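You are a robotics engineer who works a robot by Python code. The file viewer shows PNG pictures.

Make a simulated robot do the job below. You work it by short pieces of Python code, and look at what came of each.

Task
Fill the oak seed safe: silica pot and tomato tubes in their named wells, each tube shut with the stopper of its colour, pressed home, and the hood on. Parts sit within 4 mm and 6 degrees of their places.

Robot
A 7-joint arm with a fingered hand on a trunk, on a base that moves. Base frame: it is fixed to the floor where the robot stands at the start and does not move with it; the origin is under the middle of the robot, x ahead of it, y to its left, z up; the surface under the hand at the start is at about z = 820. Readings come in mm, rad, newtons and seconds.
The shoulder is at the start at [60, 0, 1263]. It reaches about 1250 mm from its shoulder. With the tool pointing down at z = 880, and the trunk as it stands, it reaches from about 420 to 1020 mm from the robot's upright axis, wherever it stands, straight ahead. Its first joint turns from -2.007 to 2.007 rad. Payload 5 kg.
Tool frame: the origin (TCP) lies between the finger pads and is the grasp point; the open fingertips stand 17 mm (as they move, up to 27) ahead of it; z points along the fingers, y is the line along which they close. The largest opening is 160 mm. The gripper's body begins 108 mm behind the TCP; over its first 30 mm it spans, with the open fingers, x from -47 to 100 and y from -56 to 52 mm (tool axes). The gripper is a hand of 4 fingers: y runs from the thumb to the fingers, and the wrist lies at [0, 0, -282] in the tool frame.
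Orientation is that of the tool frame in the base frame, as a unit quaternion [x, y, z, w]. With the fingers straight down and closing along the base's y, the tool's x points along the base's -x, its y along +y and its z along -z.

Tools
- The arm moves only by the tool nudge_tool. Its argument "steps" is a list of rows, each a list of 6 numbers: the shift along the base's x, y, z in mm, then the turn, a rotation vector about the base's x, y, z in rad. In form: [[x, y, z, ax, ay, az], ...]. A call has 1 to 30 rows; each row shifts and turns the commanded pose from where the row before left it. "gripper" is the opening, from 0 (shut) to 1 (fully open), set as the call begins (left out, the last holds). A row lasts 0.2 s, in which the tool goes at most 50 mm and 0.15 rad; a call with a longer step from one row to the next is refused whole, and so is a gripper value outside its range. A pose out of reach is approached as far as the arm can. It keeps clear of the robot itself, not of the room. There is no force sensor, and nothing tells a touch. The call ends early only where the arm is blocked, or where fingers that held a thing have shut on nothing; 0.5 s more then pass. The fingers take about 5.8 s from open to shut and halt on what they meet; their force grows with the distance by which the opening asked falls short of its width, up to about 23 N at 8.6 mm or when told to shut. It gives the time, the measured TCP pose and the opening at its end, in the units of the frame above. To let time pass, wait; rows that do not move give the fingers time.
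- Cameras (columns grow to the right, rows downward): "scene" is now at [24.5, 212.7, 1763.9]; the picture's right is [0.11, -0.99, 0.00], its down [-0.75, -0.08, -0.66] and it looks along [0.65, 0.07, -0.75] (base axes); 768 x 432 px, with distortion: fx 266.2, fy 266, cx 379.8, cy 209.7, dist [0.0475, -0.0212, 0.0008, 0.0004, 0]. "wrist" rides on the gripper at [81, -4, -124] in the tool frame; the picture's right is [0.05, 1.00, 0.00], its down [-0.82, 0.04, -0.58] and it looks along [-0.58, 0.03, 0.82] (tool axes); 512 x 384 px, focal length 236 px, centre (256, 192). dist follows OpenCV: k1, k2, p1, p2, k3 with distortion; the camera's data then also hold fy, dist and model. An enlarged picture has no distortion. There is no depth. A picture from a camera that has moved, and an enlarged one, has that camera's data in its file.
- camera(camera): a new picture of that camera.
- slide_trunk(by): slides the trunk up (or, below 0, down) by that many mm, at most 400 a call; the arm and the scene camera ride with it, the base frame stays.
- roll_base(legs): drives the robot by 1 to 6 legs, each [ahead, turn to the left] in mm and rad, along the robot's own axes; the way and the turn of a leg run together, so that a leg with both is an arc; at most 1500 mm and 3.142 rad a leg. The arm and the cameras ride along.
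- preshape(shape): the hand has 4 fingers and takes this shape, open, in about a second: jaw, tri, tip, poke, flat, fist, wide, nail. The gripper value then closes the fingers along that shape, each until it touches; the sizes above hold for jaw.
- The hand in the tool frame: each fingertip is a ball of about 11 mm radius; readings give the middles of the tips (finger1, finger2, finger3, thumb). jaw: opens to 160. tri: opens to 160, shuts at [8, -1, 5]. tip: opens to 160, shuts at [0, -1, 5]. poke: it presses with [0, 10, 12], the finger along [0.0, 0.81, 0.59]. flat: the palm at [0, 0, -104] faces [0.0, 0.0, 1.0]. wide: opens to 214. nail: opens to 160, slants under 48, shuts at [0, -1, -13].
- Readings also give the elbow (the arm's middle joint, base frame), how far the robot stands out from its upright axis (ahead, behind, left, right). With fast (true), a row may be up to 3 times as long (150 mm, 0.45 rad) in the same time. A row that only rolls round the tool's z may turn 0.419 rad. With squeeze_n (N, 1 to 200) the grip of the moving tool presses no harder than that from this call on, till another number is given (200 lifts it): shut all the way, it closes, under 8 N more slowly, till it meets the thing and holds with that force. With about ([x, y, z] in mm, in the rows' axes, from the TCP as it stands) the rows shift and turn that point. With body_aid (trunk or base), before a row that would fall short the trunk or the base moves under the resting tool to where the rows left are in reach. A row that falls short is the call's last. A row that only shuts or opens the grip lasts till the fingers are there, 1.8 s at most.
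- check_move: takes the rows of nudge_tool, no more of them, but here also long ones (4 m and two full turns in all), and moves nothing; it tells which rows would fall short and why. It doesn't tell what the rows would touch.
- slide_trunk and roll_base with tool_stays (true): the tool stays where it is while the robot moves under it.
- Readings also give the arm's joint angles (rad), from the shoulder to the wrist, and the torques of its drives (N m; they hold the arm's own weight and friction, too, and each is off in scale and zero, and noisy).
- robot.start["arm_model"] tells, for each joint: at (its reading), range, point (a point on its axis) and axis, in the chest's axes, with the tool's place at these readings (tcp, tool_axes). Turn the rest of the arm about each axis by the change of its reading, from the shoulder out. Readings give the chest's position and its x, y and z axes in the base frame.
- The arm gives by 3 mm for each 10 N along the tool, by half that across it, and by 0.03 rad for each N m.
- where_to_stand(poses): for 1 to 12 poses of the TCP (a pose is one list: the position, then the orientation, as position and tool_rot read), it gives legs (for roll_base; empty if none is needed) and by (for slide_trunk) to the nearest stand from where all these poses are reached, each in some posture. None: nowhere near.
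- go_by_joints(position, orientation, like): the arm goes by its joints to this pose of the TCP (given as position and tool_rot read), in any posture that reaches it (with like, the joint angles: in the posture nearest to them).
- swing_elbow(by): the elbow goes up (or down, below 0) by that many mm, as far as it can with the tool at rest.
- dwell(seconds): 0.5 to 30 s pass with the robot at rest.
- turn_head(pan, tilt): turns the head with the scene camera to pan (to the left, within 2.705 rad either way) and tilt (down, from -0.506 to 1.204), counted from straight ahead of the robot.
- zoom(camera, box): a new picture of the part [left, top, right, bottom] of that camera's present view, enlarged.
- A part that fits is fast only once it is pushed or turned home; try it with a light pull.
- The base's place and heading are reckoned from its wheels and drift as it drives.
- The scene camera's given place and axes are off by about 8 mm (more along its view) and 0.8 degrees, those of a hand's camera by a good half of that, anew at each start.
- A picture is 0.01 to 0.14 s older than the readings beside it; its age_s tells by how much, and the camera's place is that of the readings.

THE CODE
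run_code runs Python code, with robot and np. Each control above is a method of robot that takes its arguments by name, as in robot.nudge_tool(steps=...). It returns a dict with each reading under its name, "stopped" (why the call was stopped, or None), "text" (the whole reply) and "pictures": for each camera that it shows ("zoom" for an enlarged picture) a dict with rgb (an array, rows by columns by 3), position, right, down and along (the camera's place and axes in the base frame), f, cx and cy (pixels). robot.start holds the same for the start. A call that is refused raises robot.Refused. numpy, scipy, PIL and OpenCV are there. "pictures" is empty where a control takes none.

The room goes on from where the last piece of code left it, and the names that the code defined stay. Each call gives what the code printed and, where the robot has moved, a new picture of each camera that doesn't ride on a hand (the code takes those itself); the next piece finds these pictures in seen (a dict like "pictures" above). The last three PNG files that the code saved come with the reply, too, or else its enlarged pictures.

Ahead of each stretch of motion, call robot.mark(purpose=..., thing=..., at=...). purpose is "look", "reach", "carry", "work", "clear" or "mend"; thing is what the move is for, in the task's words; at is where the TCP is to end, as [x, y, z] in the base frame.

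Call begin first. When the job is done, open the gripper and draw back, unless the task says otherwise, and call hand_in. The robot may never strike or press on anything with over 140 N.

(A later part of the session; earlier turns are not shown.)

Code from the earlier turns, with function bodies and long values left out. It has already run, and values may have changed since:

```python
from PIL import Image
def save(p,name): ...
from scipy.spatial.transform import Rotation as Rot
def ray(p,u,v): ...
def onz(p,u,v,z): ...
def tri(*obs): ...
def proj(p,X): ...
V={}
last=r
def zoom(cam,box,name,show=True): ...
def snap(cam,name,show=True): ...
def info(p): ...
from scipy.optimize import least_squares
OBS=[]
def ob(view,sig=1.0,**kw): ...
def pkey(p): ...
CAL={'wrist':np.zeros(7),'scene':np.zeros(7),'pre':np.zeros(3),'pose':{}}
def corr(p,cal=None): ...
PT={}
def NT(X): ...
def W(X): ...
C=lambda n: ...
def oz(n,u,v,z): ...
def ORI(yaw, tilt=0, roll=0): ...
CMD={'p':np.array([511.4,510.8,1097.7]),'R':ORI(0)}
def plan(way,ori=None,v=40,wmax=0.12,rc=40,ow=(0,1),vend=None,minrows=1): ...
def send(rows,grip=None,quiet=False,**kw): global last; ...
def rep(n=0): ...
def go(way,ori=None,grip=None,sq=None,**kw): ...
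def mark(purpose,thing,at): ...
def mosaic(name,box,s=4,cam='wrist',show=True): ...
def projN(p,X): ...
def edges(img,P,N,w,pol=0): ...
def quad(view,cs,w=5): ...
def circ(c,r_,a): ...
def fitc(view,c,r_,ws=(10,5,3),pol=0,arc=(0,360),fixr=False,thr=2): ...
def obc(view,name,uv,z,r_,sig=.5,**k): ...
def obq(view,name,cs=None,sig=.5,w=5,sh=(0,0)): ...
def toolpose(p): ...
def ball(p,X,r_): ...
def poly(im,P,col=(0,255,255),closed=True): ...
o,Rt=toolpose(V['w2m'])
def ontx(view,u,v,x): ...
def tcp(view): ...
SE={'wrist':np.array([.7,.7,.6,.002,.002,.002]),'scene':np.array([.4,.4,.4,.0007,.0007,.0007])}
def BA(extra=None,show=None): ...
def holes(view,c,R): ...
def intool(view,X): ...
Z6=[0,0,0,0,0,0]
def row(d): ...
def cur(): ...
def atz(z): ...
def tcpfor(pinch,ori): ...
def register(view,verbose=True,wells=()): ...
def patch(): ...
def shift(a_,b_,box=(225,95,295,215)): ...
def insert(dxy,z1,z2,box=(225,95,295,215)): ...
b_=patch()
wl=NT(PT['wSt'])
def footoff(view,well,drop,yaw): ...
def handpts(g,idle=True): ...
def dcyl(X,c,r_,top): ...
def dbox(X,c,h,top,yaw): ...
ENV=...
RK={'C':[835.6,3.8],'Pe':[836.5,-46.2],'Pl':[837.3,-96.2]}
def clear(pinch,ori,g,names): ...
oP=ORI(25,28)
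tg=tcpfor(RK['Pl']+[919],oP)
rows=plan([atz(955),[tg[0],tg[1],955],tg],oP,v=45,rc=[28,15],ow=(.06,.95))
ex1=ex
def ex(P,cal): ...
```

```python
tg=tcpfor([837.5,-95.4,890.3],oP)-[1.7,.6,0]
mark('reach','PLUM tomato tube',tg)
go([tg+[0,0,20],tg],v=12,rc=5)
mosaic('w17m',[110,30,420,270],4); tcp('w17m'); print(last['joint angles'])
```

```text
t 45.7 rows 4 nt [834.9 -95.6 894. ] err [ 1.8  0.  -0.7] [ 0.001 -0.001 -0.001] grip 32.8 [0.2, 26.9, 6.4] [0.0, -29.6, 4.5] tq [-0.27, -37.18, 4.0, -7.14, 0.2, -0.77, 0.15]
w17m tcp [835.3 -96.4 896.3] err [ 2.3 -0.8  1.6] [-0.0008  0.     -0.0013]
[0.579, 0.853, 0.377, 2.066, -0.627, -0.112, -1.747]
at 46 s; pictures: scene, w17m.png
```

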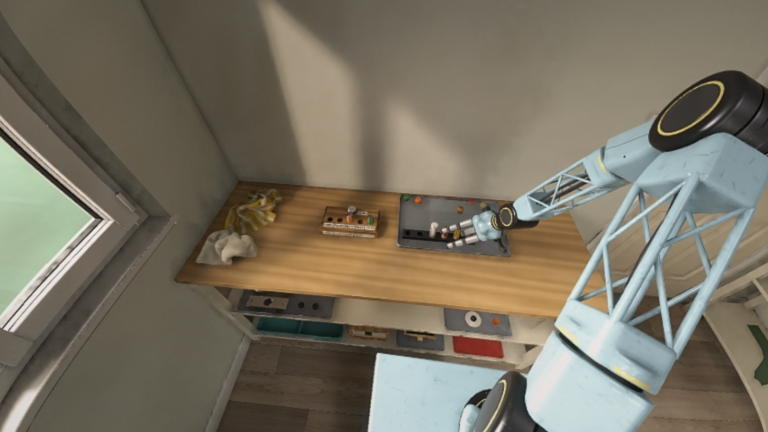

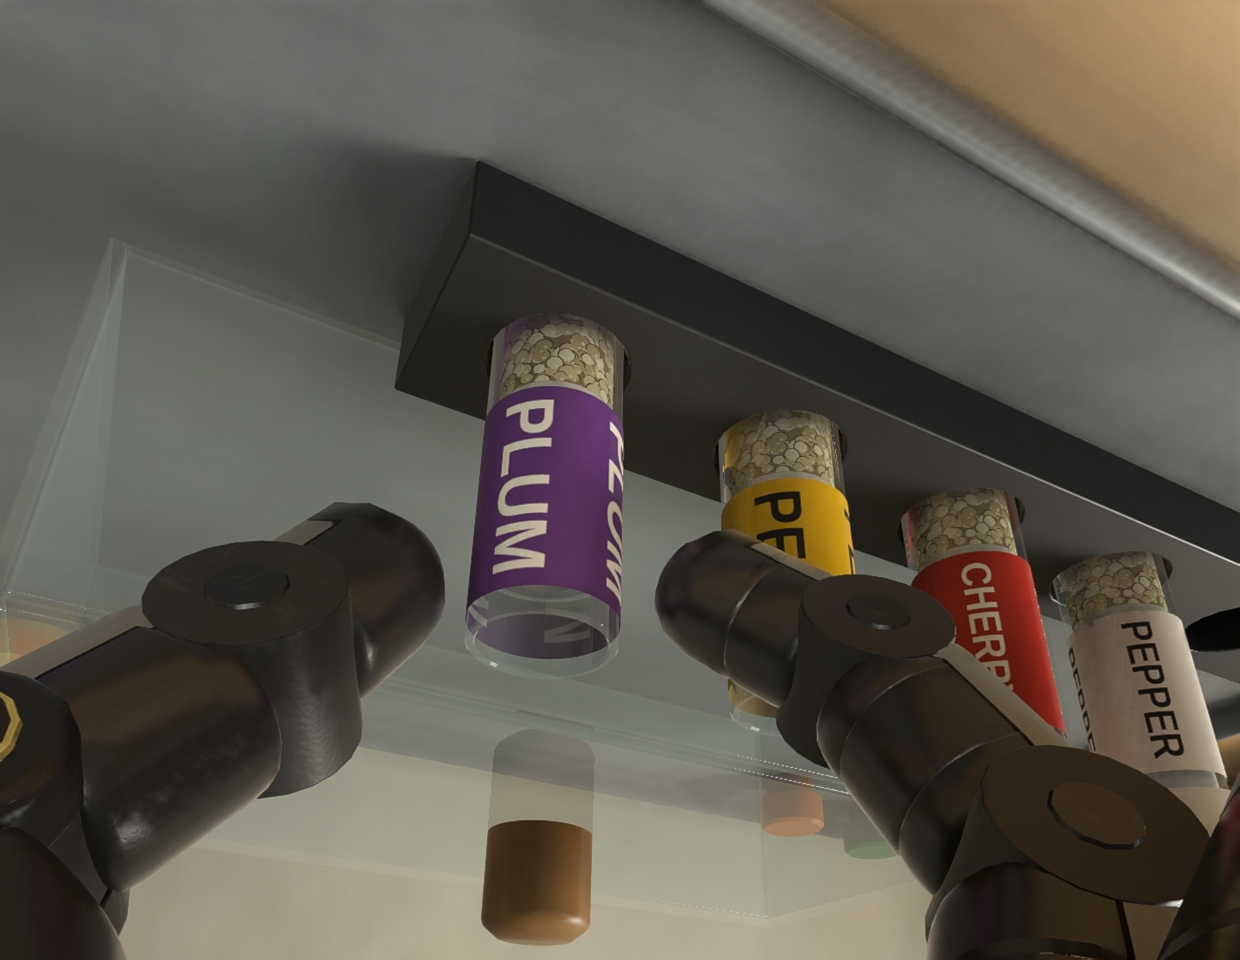

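```python
def regpts(view,**kw):
    p0=V[view];k=pkey(p0);se=SE['wrist'];X=np.array([PT[n] for n in kw]);U=np.array(list(kw.values()),float)
    def res(x): CAL['pose'][k]=x*se; return np.r_[(projN(corr(p0),X)-U).ravel()/1.5,x]
    s=least_squares(res,np.zeros(6));res(s.x);o=NT(toolpose(p0)[0]);print(view,o.round(2),'off',(o-cur()).round(2),s.fun[:-6].round(1));return o
o=regpts('w17m',rkFR=(470,234),rkFRb=(479,161),rkBR=(395,388),hFRb=(110,238)); drop=o[2]-825.5
send([row([.2,-.4,0])],grip=0,squeeze_n=10,quiet=True); send([Z6,Z6]); b_=patch(); Image.fromarray(b_).save('o.png')
assert 17<last['gripper_width']<22.5
oW=ORI(65,28); wl=NT(PT['wPl']); tg=tcpfor([wl[0]-1,wl[1],0],oW); tg[2]=866+drop
mark('carry','PLUM tomato tube',[tg[0],tg[1],830+drop])
rows=plan([atz(1003),[tg[0],tg[1],1003],tg],oW,v=45,rc=[40,30],ow=(.12,.88)); print(robot.check_move(steps=rows.tolist())['text']); send(rows); print(last['joint angles'])
mosaic('w18m',[90,0,450,300],4); register('w18m')
zoom('scene',[290,175,418,247],'s18');register('s18')
```

```text
Traceback (most recent call last):
  File "code37", line 5, in <module>
    o=regpts('w17m',rkFR=(470,234),rkFRb=(479,161),rkBR=(395,388),hFRb=(110,238)); drop=o[2]-825.5
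  File "code37", line 2, in regpts
    p0=V[view];k=pkey(p0);se=SE['wrist'];X=np.array([PT[n] for n in kw]);U=np.array(list(kw.values()),float)
                                                     ~~^^^
KeyError: 'rkBR'
at 46 s; pictures: none, as the robot has not moved
```

```python
PT['rkBR']=onz(C('w16m'),853,389,842.75)
o=regpts('w17m',rkFR=(470,234),rkFRb=(479,161),rkBR=(395,388),hFRb=(110,238)); drop=o[2]-825.5
send([Z6],grip=0,squeeze_n=10); b_=patch(); Image.fromarray(b_).save('o.png')
assert 17<last['gripper_width']<22.5
oW=ORI(65,28); wl=NT(PT['wPl']); tg=tcpfor([wl[0]-1,wl[1],0],oW); tg[2]=866+drop
mark('carry','PLUM tomato tube',[tg[0],tg[1],830+drop])
rows=plan([atz(1003),[tg[0],tg[1],1003],tg],oW,v=45,rc=[40,30],ow=(.12,.88)); ck=robot.check_move(steps=rows.tolist())['text']; assert 'every row is in reach' in ck,ck
send(rows); print(last['joint angles'])
mosaic('w18m',[90,0,450,300],4); register('w18m')
zoom('scene',[290,175,418,247],'s18');register('s18')
```

```text
w17m [835.15 -95.41 894.32] off [ 2.11  0.22 -0.39] [-0.8 -1.4 -2.1 -1.4  0.1 -0.8  3.4  2.8]
t 47.2 rows 1 nt [835.  -95.7 894.1] err [ 1.9 -0.1 -0.6] [-0.     0.003  0.001] grip 19.1 [-0.8, 19.3, 6.4] [-0.4, -22.6, 4.3] tq [0.46, -38.04, 4.63, -7.39, 0.18, -0.8, 0.07]
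t 51.4 rows 18 nt [850.1 451.3 935.6] err [0.7 1.5 0.8] [-0.005 -0.    -0.002] grip 19.0 [-0.8, 19.3, 6.4] [-0.4, -22.6, 4.3] tq [-0.21, -43.02, 7.88, -11.64, -0.06, -0.86, 0.18]
[-0.091, 0.988, 0.593, 1.676, -0.675, 0.243, -1.717]
w18m reg 111 med 0.04 ('tcp', array([851.28, 450.66, 936.67]), 'off', array([1.82, 0.87, 1.84]))
s18 reg 194 med 0.01
at 51 s; pictures: scene, o.png, w18m.png, s18.png
```

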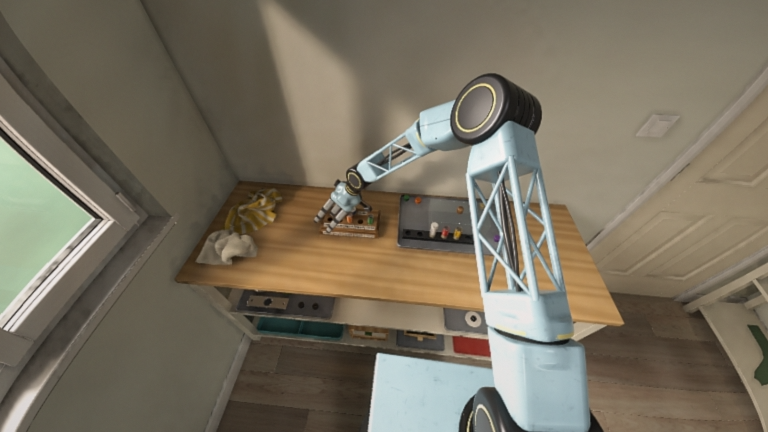

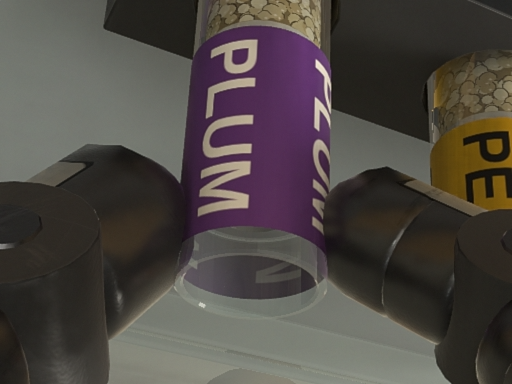

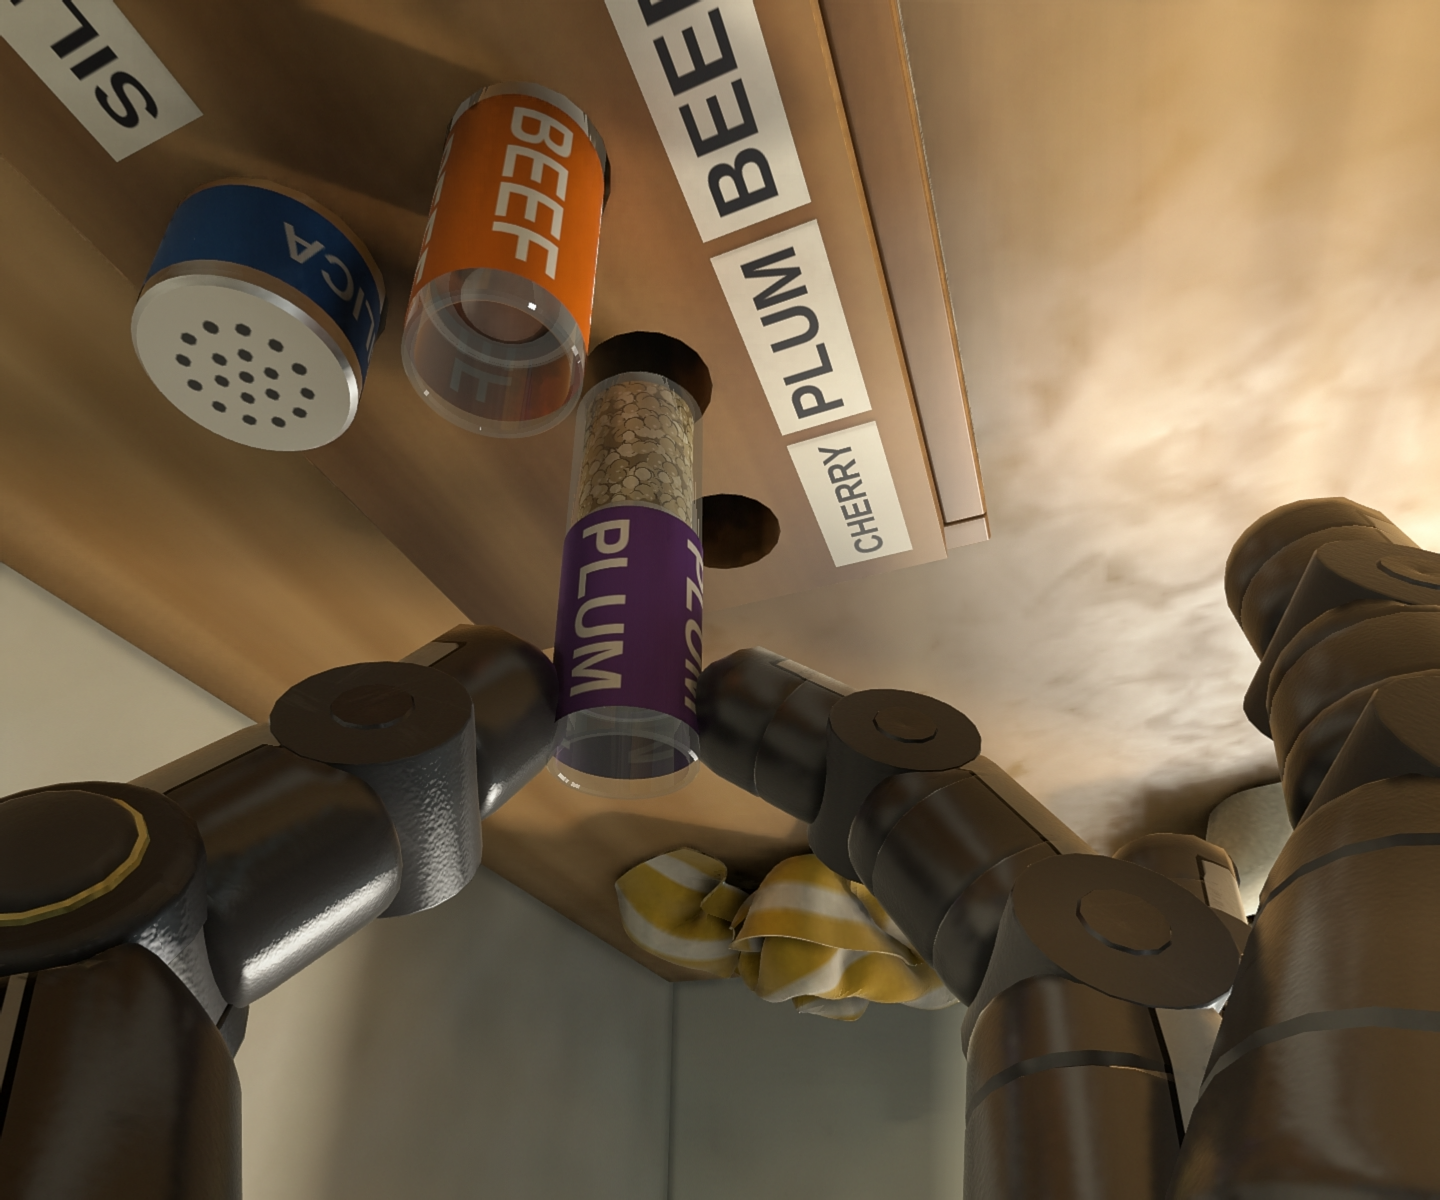

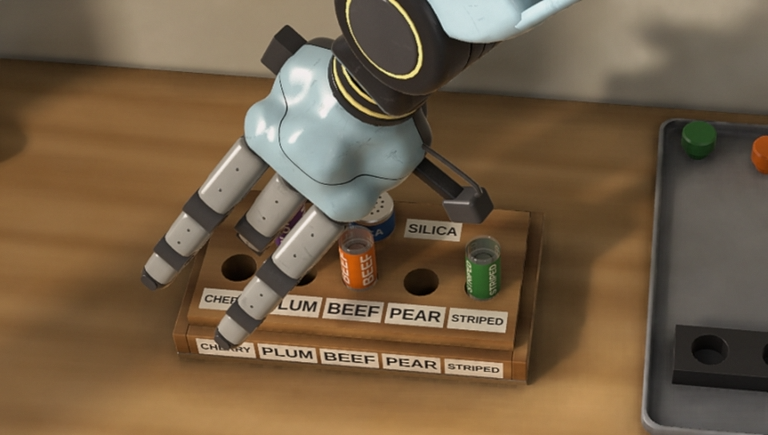

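```python
d=footoff('w18m','wPl',drop,65); print(drop,d)
o=register('w18m',False); print('pinch',o+NT(oW.apply([0,-1.5,5])))
print('top',fitc('w18m',[wl[0],wl[1],o[2]-drop+72.6],12,ws=(7,4),thr=1))
print('foot free r',fitc('w18m',[wl[0]-d[0],wl[1]-d[1],o[2]-drop],12,arc=(165,325),ws=(4,3),pol=-1))
print('beef top',fitc('w18m',np.r_[NT(PT['wB'])[:2],902.3],12,ws=(10,4),thr=1),NT(PT['wB']))
print('sil',oz('w18m',247,378,884.5),NT(PT['wS']))
```

```text
foot [854.5  453.33 867.86] 1.0 well [852.85 451.26 861.25] 1.0 [852.81 451.28 861.25]
68.82423953836314 [-1.65459486 -2.06332583]
pinch [853.62804705 452.14872863 932.26096669]
top (array([853.40852014, 452.40902071, 940.45146512]), np.float64(12.49795020739613), array([622.95637844, 757.5523886 ]), 0.39080459770114945)
foot free r (array([854.54645639, 453.26861918, 867.85146512]), np.float64(11.958126796859997), array([639.43382047, 423.25636217]), 1.0)
beef top (array([853.40182738, 406.17404581, 902.3       ]), np.float64(11.989226690842619), array([495.96090342, 350.61690403]), 0.9777777777777777) [853.7852006  407.26795124 861.25303982]
sil [903.8 408.6 884.5] [902.80232881 408.35601597 861.25599103]
at 51 s; pictures: none, as the robot has not moved
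```

```python
insert([-1.9,-1.8],855+drop,829+drop,box=(200,60,300,220))
mosaic('w19m',[90,0,450,300],4,show=False);register('w19m');
```

```text
t 52.7 rows 4 nt [850.6 447.5 924.1] err [ 3.  -0.5  0.3] [-0.005 -0.    -0.002] grip 19.0 [-0.8, 19.3, 6.4] [-0.4, -22.6, 4.3] tq [0.62, -44.64, 8.16, -10.83, 0.27, -0.73, 0.2]
shift (0, 0, 0.92)
t 53.9 rows 4 nt [849.2 447.6 898.2] err [ 1.6 -0.4  0.4] [-0.005 -0.    -0.002] grip 19.1 [-0.8, 19.3, 6.4] [-0.4, -22.6, 4.3] tq [-0.38, -44.91, 7.6, -8.81, 0.24, -0.7, 0.3]
shift (1, 0, 0.86)
w19m reg 124 med 0.23 ('tcp', array([849.95, 447.13, 899.32]), 'off', array([ 2.39, -0.85,  1.49]))
at 54 s; pictures: scene, o.png
```

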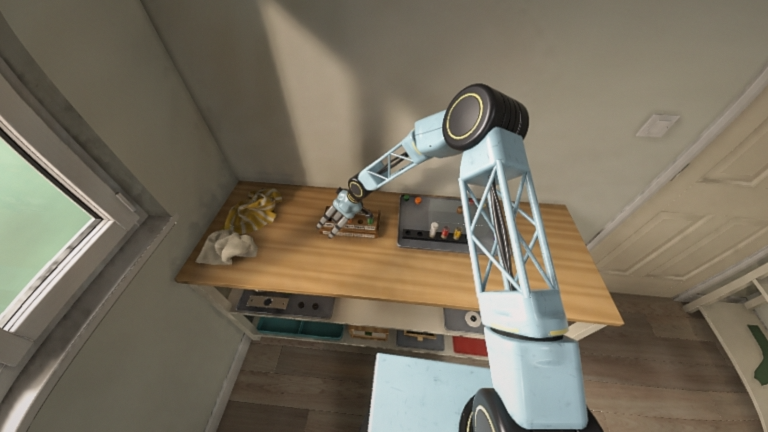

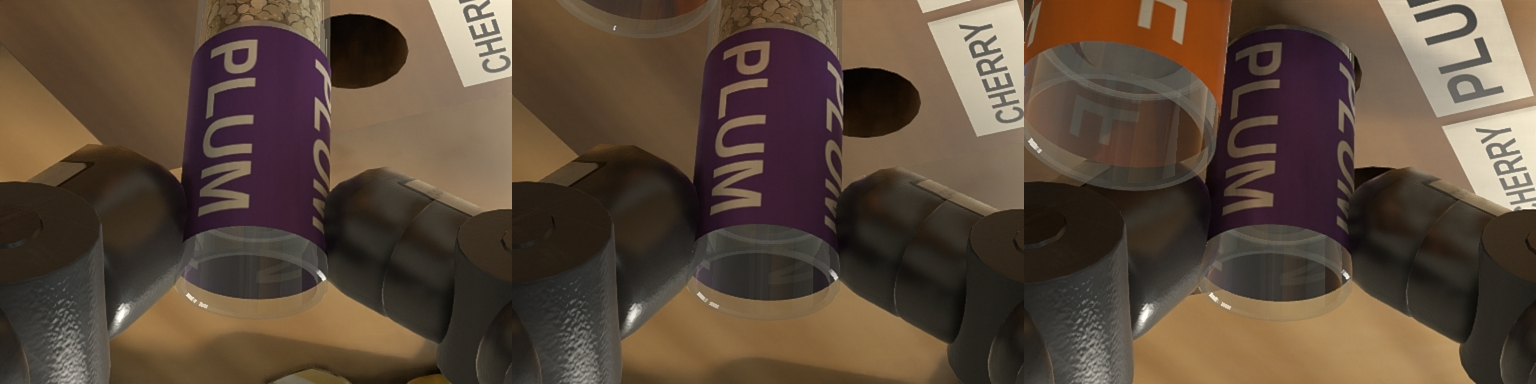

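```python
def chk(rows):
    ck=robot.check_move(steps=np.array(rows).tolist())['text']; assert 'every row is in reach' in ck,ck
    return rows
def down(*dz): return np.array([row([0,0,-d]) for d in dz])
mark('clear','PLUM tomato tube',atz(945))
send([row([.8,.3,.8]),Z6,Z6],grip=33)
tg=tcpfor([836.5,-45.5,890.3],oP)-[2.0,.5,0]
mark('reach','PEAR tomato tube',tg)
rows=np.r_[plan([atz(957),[tg[0],tg[1],957],tg+[0,0,30]],oP,v=45,rc=[28,15],ow=(.08,.93)),down(9,9,8,4)]
send(chk(rows)); print(last['joint angles'])
mosaic('w20m',[30,0,420,270],4); tcp('w20m'); zoom('scene',[290,175,418,247],'s20');
```

```text
t 55.0 rows 3 nt [850.1 448.8 899.1] err [1.8 0.5 0.5] [-0.006 -0.001 -0.003] grip 33.8 [0.3, 27.1, 5.8] [-0.1, -29.8, 3.7] tq [-0.07, -45.05, 8.09, -10.66, 0.24, -0.77, 0.2]
t 59.4 rows 19 nt [833.8 -45.7 896. ] err [ 2.1 -0.1  1.3] [-0.002  0.001  0.001] grip 33.6 [0.3, 27.1, 5.8] [-0.1, -29.8, 3.7] tq [0.5, -37.62, 3.24, -7.82, -0.05, -0.78, 0.23]
[0.415, 0.824, 0.284, 2.098, -0.599, -0.173, -1.656]
w20m tcp [834.5 -46.3 894.7] err [ 2.7 -0.6  0. ] [-0.0022 -0.0028  0.0005]
at 59 s; pictures: scene, w20m.png, s20.png
```

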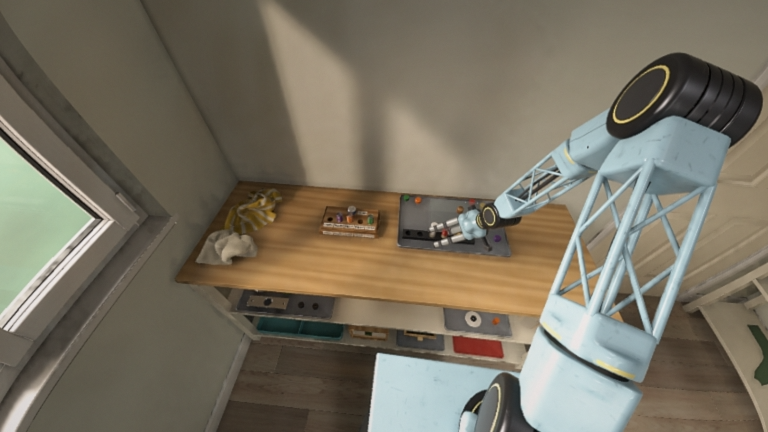

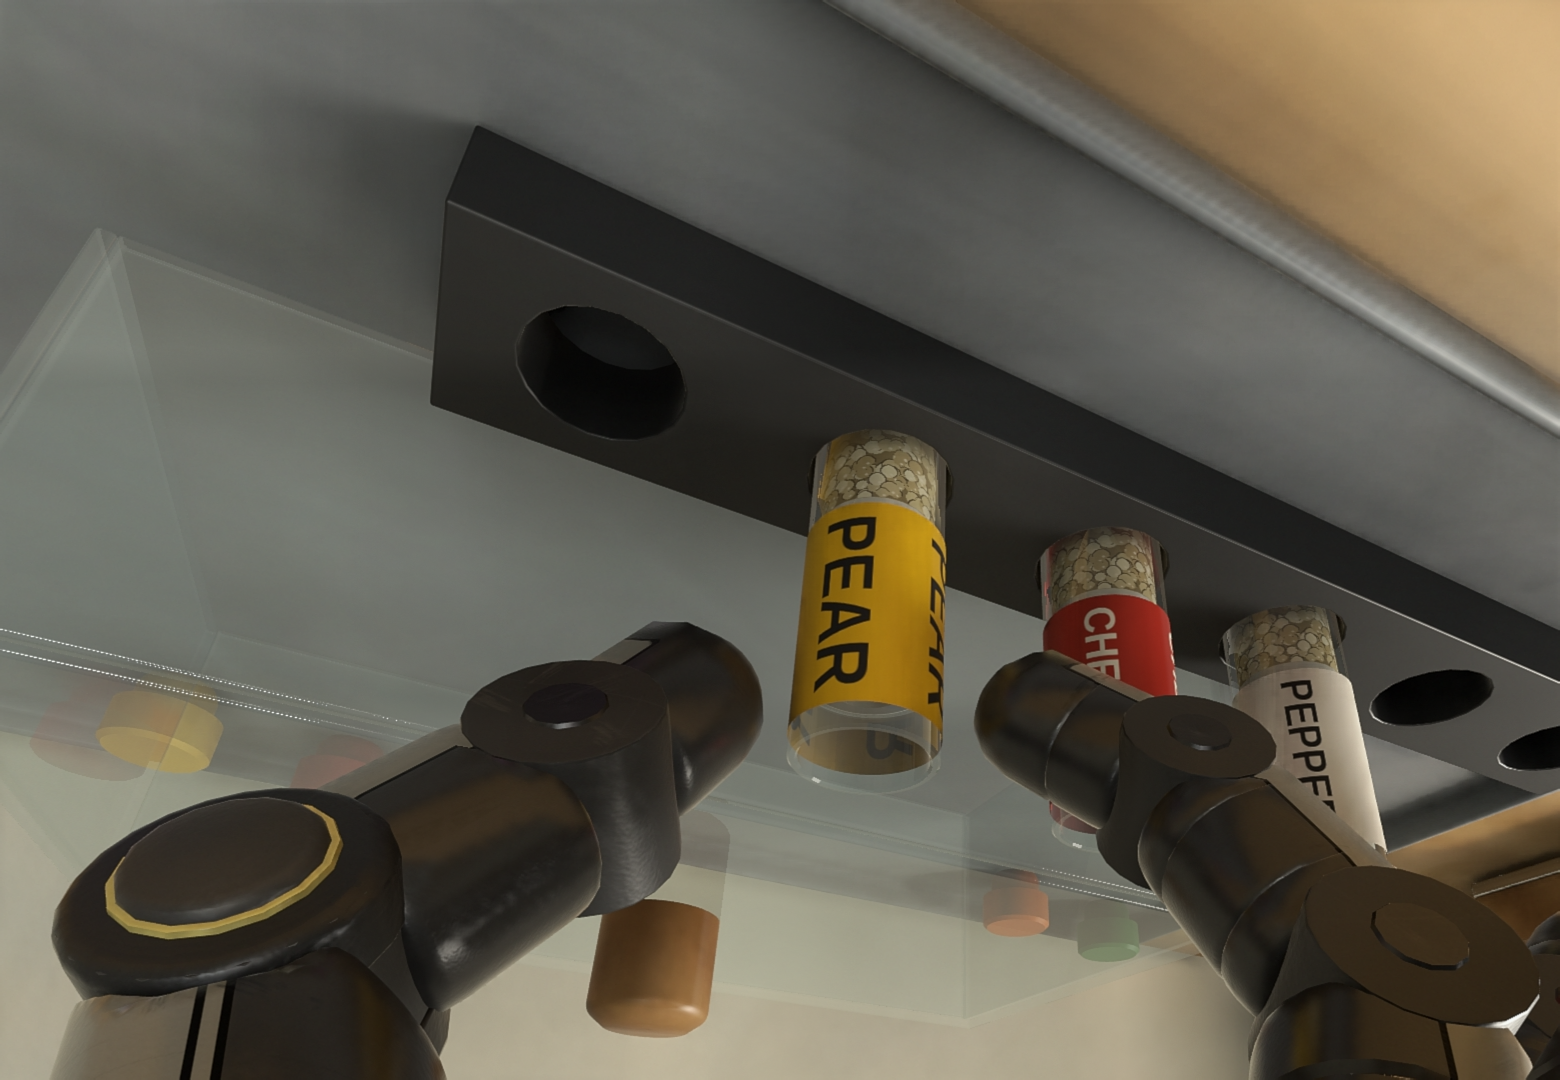

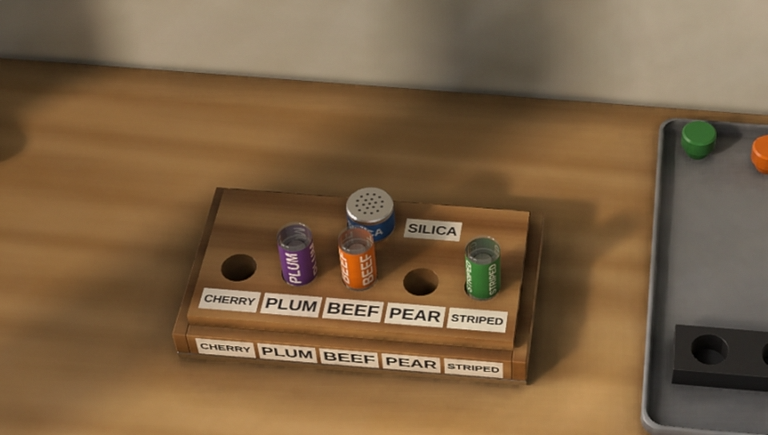

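```python
o=regpts('w20m',rkFR=(447,201),rkFRb=(478,125),rkBR=(431,403),hFRb=(99,228)); drop=o[2]-825.5
send([Z6],grip=0,squeeze_n=10); b_=patch(); Image.fromarray(b_).save('o.png')
assert 17<last['gripper_width']<22.5
wl=NT(PT['wPe']); tg=tcpfor([wl[0]-2.3,wl[1]-.8,0],oW); tg[2]=864.5+drop
mark('carry','PEAR tomato tube',[tg[0],tg[1],830+drop])
send(chk(np.r_[plan([atz(1005),[tg[0],tg[1],1005],tg+[0,0,12]],oW,v=45,rc=[40,30],ow=(.12,.88)),down(8,4)])); print(last['joint angles'])
mosaic('w21m',[90,0,450,300],4); register('w21m')
d=footoff('w21m','wPe',drop,65); print(drop,d)
o=register('w21m',False); print('pinch',o+NT(oW.apply([0,-1.5,5])))
print('foot free r',fitc('w21m',[wl[0]-d[0],wl[1]-d[1],o[2]-drop],12,arc=(165,325),ws=(4,3),pol=-1))
```

```text
w20m [834.75 -46.28 894.11] off [ 3.02 -0.65 -0.61] [-0.1 -1.5 -2.7 -1.6  0.3 -0.   2.4  3.2]
t 60.9 rows 1 nt [834.  -45.6 895.9] err [ 2.3 -0.   1.2] [-0.004  0.001  0.   ] grip 20.9 [-0.1, 19.5, 5.6] [0.1, -21.0, 4.2] tq [0.33, -37.43, 3.51, -7.32, 0.25, -0.77, 0.25]
t 64.8 rows 17 nt [852.3 361.8 933.7] err [2.2 0.8 0.6] [ 0.001 -0.003  0.002] grip 20.5 [-0.1, 19.5, 5.6] [0.1, -21.0, 4.2] tq [-0.21, -40.82, 8.22, -9.57, 0.12, -0.71, 0.15]
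[0.105, 0.979, 0.668, 1.787, -0.785, 0.225, -1.74]
w21m reg 190 med 0.02 ('tcp', array([852.37, 359.95, 934.57]), 'off', array([ 2.26, -1.01,  1.46]))
foot [854.83 362.37 865.95] 1.0 well [854.79 363.18 861.25] 1.0 [854.76 363.26 861.25]
68.60769349063617 [-0.03541101  0.81918275]
pinch [854.71956069 361.44611592 930.15333424]
foot free r (array([854.77341106, 362.21297949, 865.96037872]), np.float64(11.877771054632305), array([642.60913664, 420.80004492]), 1.0)
at 65 s; pictures: scene, o.png, w21m.png
```

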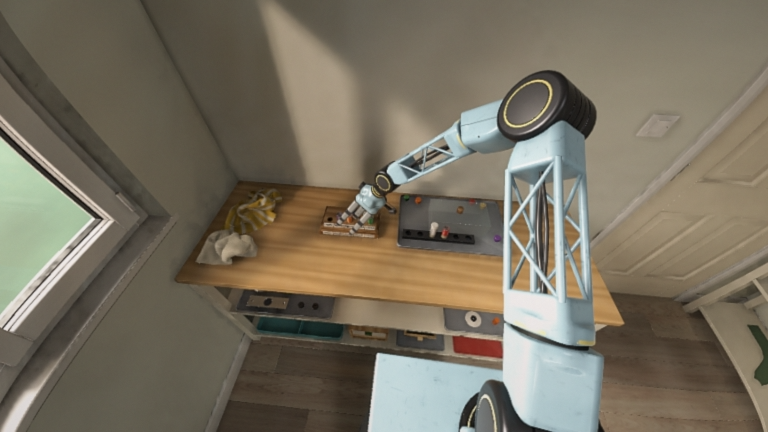

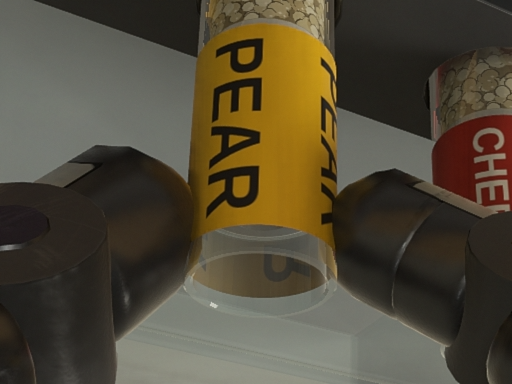

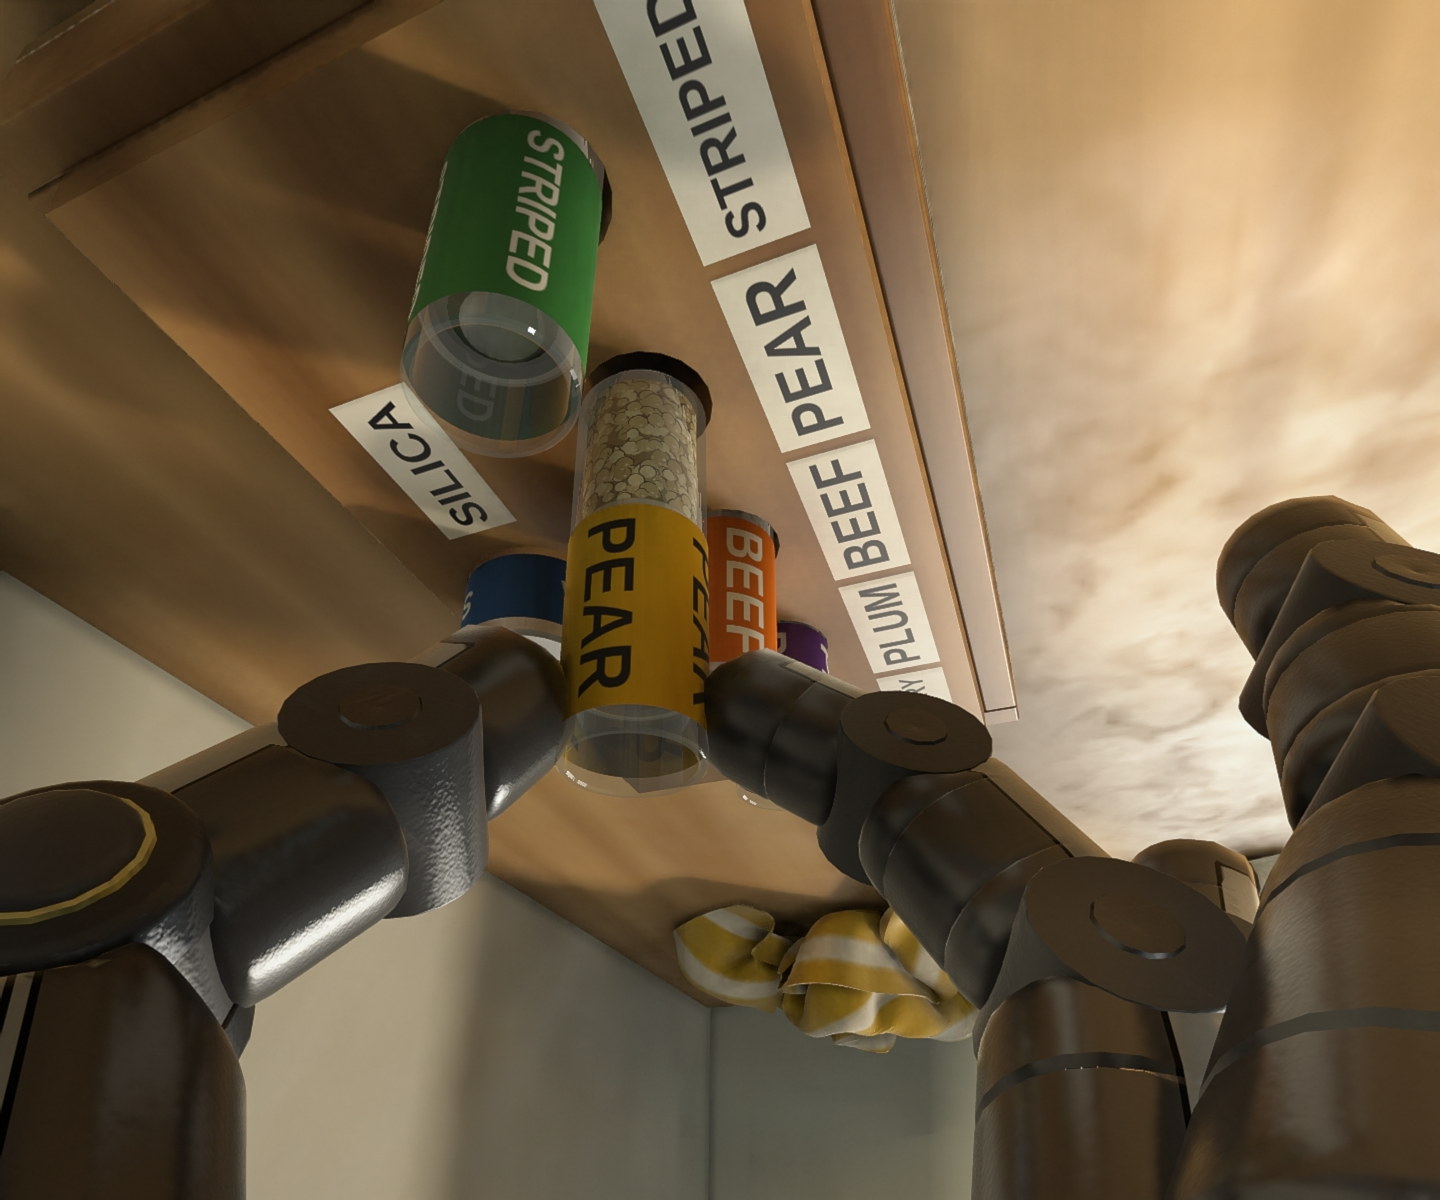

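```python
insert([0,1.1],855+drop,829+drop,box=(205,60,305,220))
mosaic('w22m',[90,0,450,300],4,show=False);register('w22m');
for y in (25,27,29): print(y,clear([835.8,4.6,890.8],ORI(y,28),31,['pep','hood','knob']))
```

```text
t 66.1 rows 4 nt [852.5 359.8 923.9] err [ 2.4 -2.2  0.3] [ 0.001 -0.003  0.002] grip 20.5 [-0.1, 19.5, 5.6] [0.1, -21.0, 4.2] tq [0.73, -41.33, 9.44, -9.78, 0.16, -0.66, 0.23]
shift (0, 0, 0.99)
t 67.3 rows 4 nt [851.3 362.4 898.5] err [1.2 0.3 0.9] [ 0.001 -0.003  0.002] grip 20.5 [-0.1, 19.5, 5.6] [0.1, -21.0, 4.2] tq [-0.07, -42.26, 8.24, -7.68, 0.12, -0.51, 0.3]
shift (0, 1, 0.93)
w22m reg 123 med 0.23 ('tcp', array([851.87, 360.39, 899.39]), 'off', array([ 1.76, -1.67,  1.78]))
25 {'pep': 0.4, 'hood': 2.6, 'knob': 58.1}
27 {'pep': 1.5, 'hood': 1.7, 'knob': 56.4}
29 {'pep': 2.5, 'hood': 0.9, 'knob': 54.7}
at 67 s; pictures: scene, o.png
```

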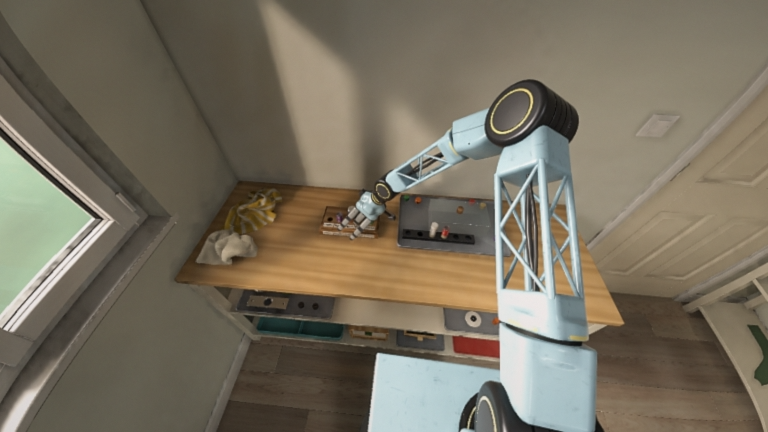

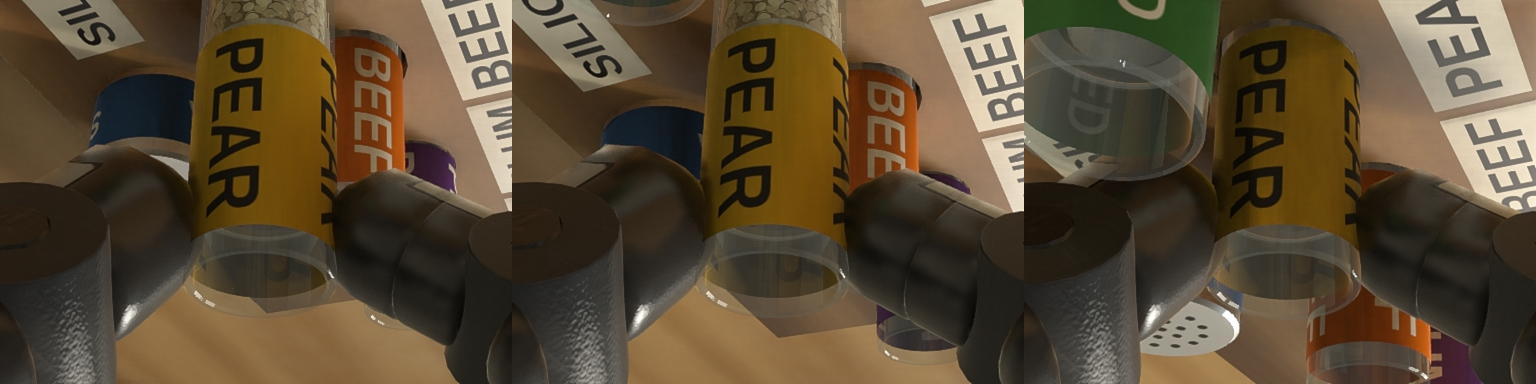

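```python
mark('clear','PEAR tomato tube',atz(945))
send([row([.5,0,1]),Z6,Z6],grip=31.5)
oC=ORI(27,28); fw=np.array([np.cos(np.radians(27)),np.sin(np.radians(27)),0])
tg=tcpfor([835.8,4.7,890.6],oC)-[2.7,-.3,0]-.8*fw
mark('reach','CHERRY tomato tube',tg)
h=tg-4*fw
rows=np.r_[plan([atz(957),[h[0],h[1],957],h+[0,0,30]],oC,v=45,rc=[28,15],ow=(.08,.93)),down(9,9),[row(2*fw-[0,0,8]),row(2*fw-[0,0,4])]]
send(chk(rows)); print(last['joint angles'])
mosaic('w23m',[0,0,420,270],4); tcp('w23m'); zoom('scene',[290,175,418,247],'s23');
```

```text
t 68.3 rows 3 nt [852.2 360.5 899.6] err [ 1.6 -1.6  1. ] [ 0.001 -0.003  0.002] grip 29.4 [-0.3, 24.8, 5.4] [0.6, -25.8, 3.8] tq [0.53, -42.95, 8.39, -8.39, 0.3, -0.68, 0.08]
t 72.1 rows 16 nt [831.    5.7 895. ] err [ 1.4  0.8 -0. ] [0.001 0.005 0.002] grip 31.3 [-0.2, 25.7, 5.6] [0.0, -27.8, 4.2] tq [-1.01, -37.92, 2.45, -7.45, 0.37, -0.91, 0.09]
[0.278, 0.812, 0.218, 2.108, -0.649, -0.202, -1.538]
w23m tcp [830.4   3.3 895. ] err [ 0.8 -1.6  0. ] [-0.0011  0.0029  0.004 ]
at 72 s; pictures: scene, w23m.png, s23.png
```

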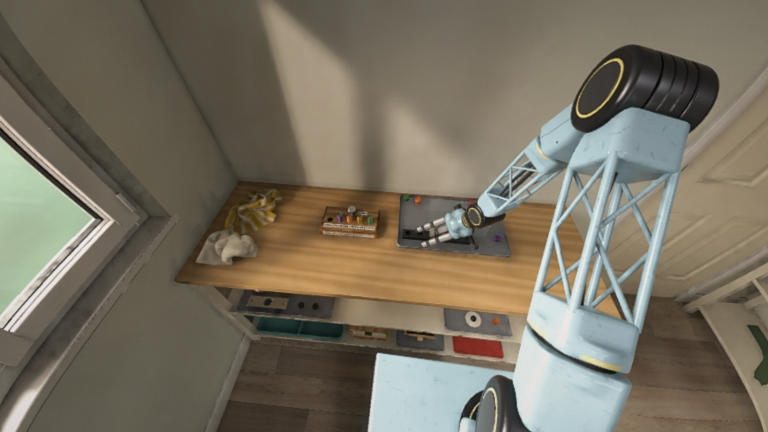

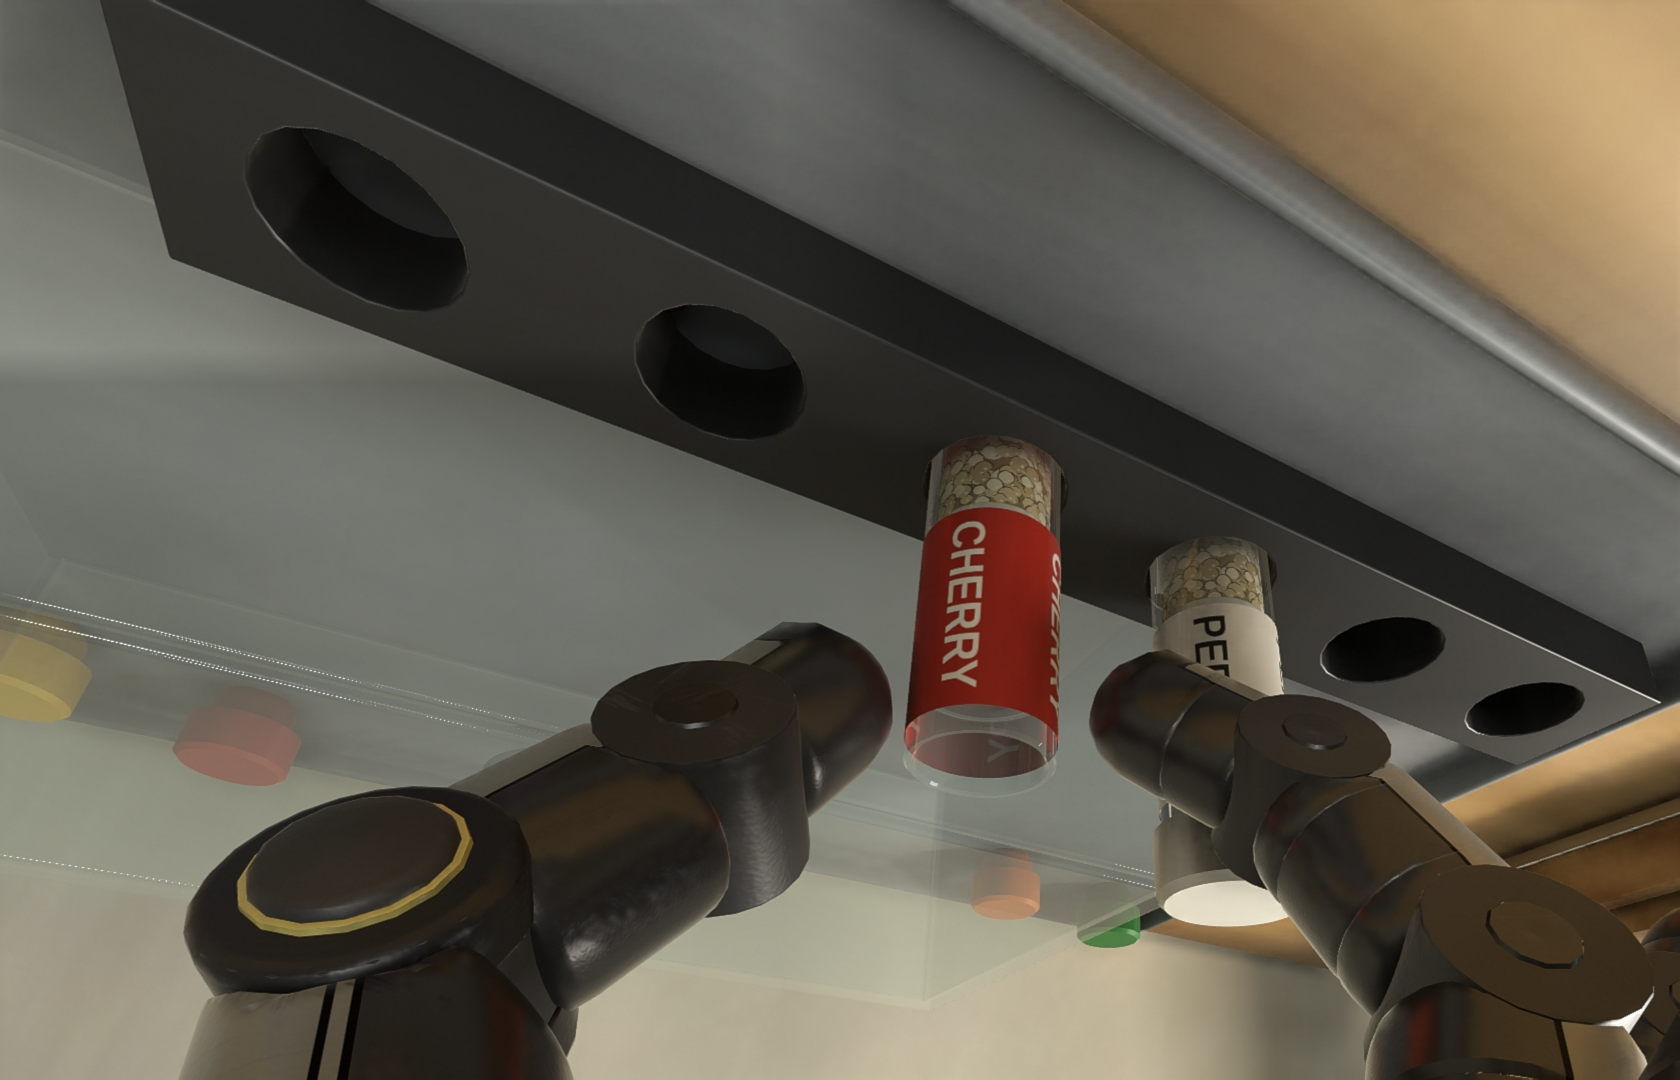

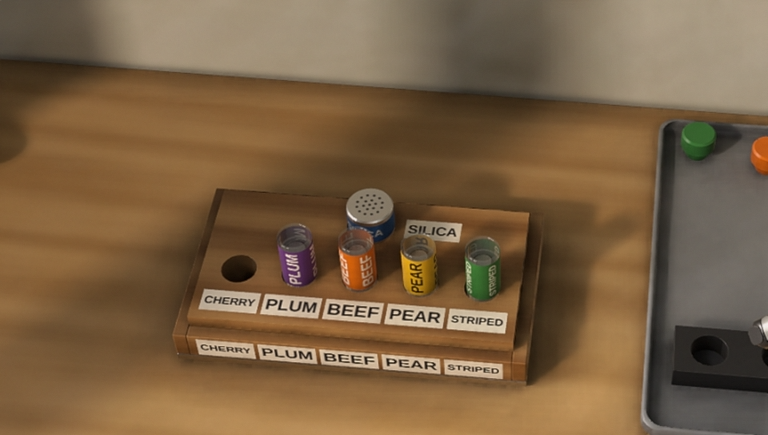

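```python
obc('w20m','kPl',(600,375),842.75,13,sig=1,ws=(6,3),pol=1,thr=1); obc('w20m','kSt',(1432,698),842.75,13,sig=1,ws=(5,3),pol=1)
for k,uv in dict(kPl=(358,223),kSt=(1383,650),kB=(1524,709)).items(): obc('w23m',k,uv,842.75,13,sig=1,ws=(6,3),pol=1,thr=1)
ob('w20m',2,rkFR=(447,201),rkFRb=(478,125),rkBR=(431,403),hFRb=(99,228)); ob('w20m',3,hBLb=(966,817),hBL=(969,1028),hBRb=(210,632),sY=(153,753),sO=(1016,928),sG=(1108,953))
ob('w23m',2,rkBR=(170,257),rkFL=(1662,702),rkFRb=(1641,641),rkBL=(1518,763)); OBS[:]=[o for o in OBS if not(o[0]=='w23m' and o[1]=='rkFRb')]; ob('w23m',2,rkFLb=(1641,641))
ob('w23m',3,hBL=(927,1010),hBRb=(55,560),sR=(231,764),sO=(1004,909),sG=(1109,938))
ex2=ex
def ex(P,cal): return ex2(P,cal)+[(P[k][2]-P['rkFL'][2])/.15 for k in('rkBR','kPl')]+[(P['sR'][2]-P['sG'][2])/.2,(P['hBRb'][2]-P['rkFLb'][2])/.5]
BA(ex,show=['wB','wC','wSt','tC','pep','sG','sO','sP','sY','sR','kB','kSt','kPl','rkFLb','hBL','hBLb','hBRb','hFL','hFR','hFRb'])
o=NT(toolpose(V['w23m'])[0]); print(o,o-cur(),'pinch',o+NT(oC.apply([0,-1.5,5])))
print('top',fitc('w23m',NT(PT['tC']),12,ws=(7,4),thr=1,fixr=True)); print('foot',fitc('w23m',np.r_[NT(PT['tC'])[:2],PT['kSt'][2]],12,arc=(150,270),ws=(8,3),pol=-1,fixr=True))
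```

```text
w20m kPl [838.16 -95.78 842.75] 12.96 [602.9 377.7] 1.0
w20m kSt [833.46 101.58 842.75] 13.1 [1430.5  698.7] 1.0
w23m kPl [836.61 -95.73 842.75] 13.02 [361.1 226.6] 1.0
w23m kSt [832.86 103.19 842.75] 13.19 [1382.3  651.2] 0.97
w23m kB [831.95 152.92 842.75] 13.2 [1523.9  710.1] 0.99
wrist [ 4.1957  0.2852  2.6612  0.0001  0.0048 -0.009  -0.0003] [0.6197 0.9142 1.2999 0.0015 0.0014 0.0015 0.0018] tool [-1.56  4.28  2.01]
scene [-1.6578 -4.934   9.2634  0.0002  0.0027 -0.0107  0.0007]
hBL nt [989.2  67.7 900.3] [0.9 0.8 1.3]
hBLb nt [989.4  67.3 824. ] [1.  0.8 1.4]
hBRb nt [ 993.9 -169.   824.2] [2.3 1.1 1.4]
hFL nt [860.2  65.5 900.2] [0.9 0.8 1.3]
hFR nt [ 865.6 -172.1  900.2] [1.4 0.9 1.4]
hFRb nt [ 866.2 -172.   824. ] [1.3 0.9 1.4]
kB nt [833.5 154.5 841.8] [0.8 0.7 1.3]
kPl nt [838.1 -95.3 841.8] [1.1 0.8 1.3]
kSt nt [834.5 104.5 841.7] [0.8 0.7 1.3]
pep nt [835.4  54.3 911.9] [0.8 0.7 1.3]
rkFLb nt [813.4 178.7 824.2] [0.8 0.7 1.3]
sG nt [1040.5  172.4  845.7] [1.  0.8 1.4]
sO nt [1031.7  116.6  845.7] [1.1 0.8 1.4]
sP nt [ 853.8 -215.3  845.7] [1.4 1.  1.4]
sR nt [1049.9 -133.9  845.7] [1.6 1.1 1.4]
sY nt [1032.7 -179.8  845.7] [1.6 1.1 1.4]
tC nt [835.5   4.8 897.2] [1.  0.8 1.3]
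wB nt [853.8 407.3 860.5] [0.7 0.6 1.3]
wC nt [851.9 495.3 860.5] [0.7 0.7 1.3]
wSt nt [855.8 319.2 860.5] [0.7 0.6 1.3]
rms 0.51 [('s16', 'rkFRb', [-2.6, 0.6]), ('s16', 'sP', [-0.0, -2.6]), ('s1tray', 'rkFRb', [-2.8, 0.7]), ('w9m', 'tSt', [0.1, 2.9])]
[831.26379206   3.68827402 895.141665  ] [ 1.64909415 -1.21936522  0.12692703] pinch [834.03628893   3.41744238 890.72692703]
top (array([836.66477476,   5.38220806, 897.24377513]), 12, array([984.55602377, 759.91523776]), 0.47674418604651164)
foot (array([835.07158163,   3.50616101, 841.7395008 ]), 12, array([993.86021624, 484.35403194]), 0.8777777777777778)
at 72 s; pictures: none, as the robot has not moved
```

```python
send([Z6,row([1.4,-.3,-1]),Z6,Z6,Z6],grip=0,squeeze_n=10); b_=patch(); Image.fromarray(b_).save('o.png')
assert 17<last['gripper_width']<22.5
mosaic('w24m',[0,0,420,270],4,show=False)
kk={k:fitc('w24m',NT(PT[k]),13,ws=(12,6,3),pol=1,thr=1)[2] for k in('kPl','kSt','kB')}
o=regpts('w24m',**kk); drop=o[2]-824.5; print(drop)
assert 68<drop<71.5
wl=NT(PT['wC']); tg=tcpfor([wl[0]-2.3,wl[1]-.2,0],oW); tg[2]=864+drop
mark('carry','CHERRY tomato tube',[tg[0],tg[1],829+drop])
send(chk(np.r_[down(-7),(lambda:(CMD.update(p=CMD['p']+[0,0,7]),plan([atz(1005),[tg[0],tg[1],1005],tg+[0,0,12]],oW,v=45,rc=[30,30],ow=(.14,.88)),CMD.update(p=CMD['p']-[0,0,7]))[1])(),down(8,4)])); print(last['joint angles'])
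mosaic('w25m',[90,0,450,300],4); register('w25m')
d=footoff('w25m','wC',drop,65); print(drop,d)
o=register('w25m',False); print('pinch',o+NT(oW.apply([0,-1.5,5])))
print('foot free r',fitc('w25m',[wl[0]-d[0],wl[1]-d[1],o[2]-drop],12,arc=(165,325),ws=(4,3),pol=-1))
zoom('scene',[390,185,518,257],'s25');
```

```text
t 74.2 rows 5 nt [833.1   3.8 895.3] err [ 2.  -0.8  1.3] [-0.     0.003  0.001] grip 20.6 [0.2, 19.9, 6.5] [0.1, -21.3, 3.5] tq [0.28, -37.24, 2.12, -7.54, 0.1, -0.58, 0.15]
w24m [832.94   4.05 894.22] off [ 1.93 -0.56  0.2 ] [ 0.   0.1 -0.1 -0.1  0.2 -0.2]
69.71778464842521
t 78.6 rows 20 nt [848.7 494.3 933.5] err [ 1.4  0.6 -0.2] [-0.    -0.001  0.001] grip 20.6 [0.2, 19.9, 6.5] [0.1, -21.3, 3.5] tq [0.85, -45.72, 8.78, -10.45, 0.17, -0.85, 0.22]
[-0.136, 1.026, 0.623, 1.613, -0.782, 0.286, -1.595]
w25m reg 61 med 0.24 ('tcp', array([849.46, 492.51, 934.32]), 'off', array([ 2.19, -1.13,  0.61]))
foot [853.16 496.87 864.6 ] 1.0 well [851.98 495.27 860.52] 1.0 [851.93 495.34 860.52]
69.71778464842521 [-1.17910262 -1.59631744]
pinch [851.81446875 494.00518067 929.91141595]
foot free r (array([853.1970067 , 496.81492128, 864.60836927]), np.float64(11.993883755263461), array([639.53859736, 428.26426355]), 1.0)
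at 79 s; pictures: scene, o.png, w25m.png, s25.png
```

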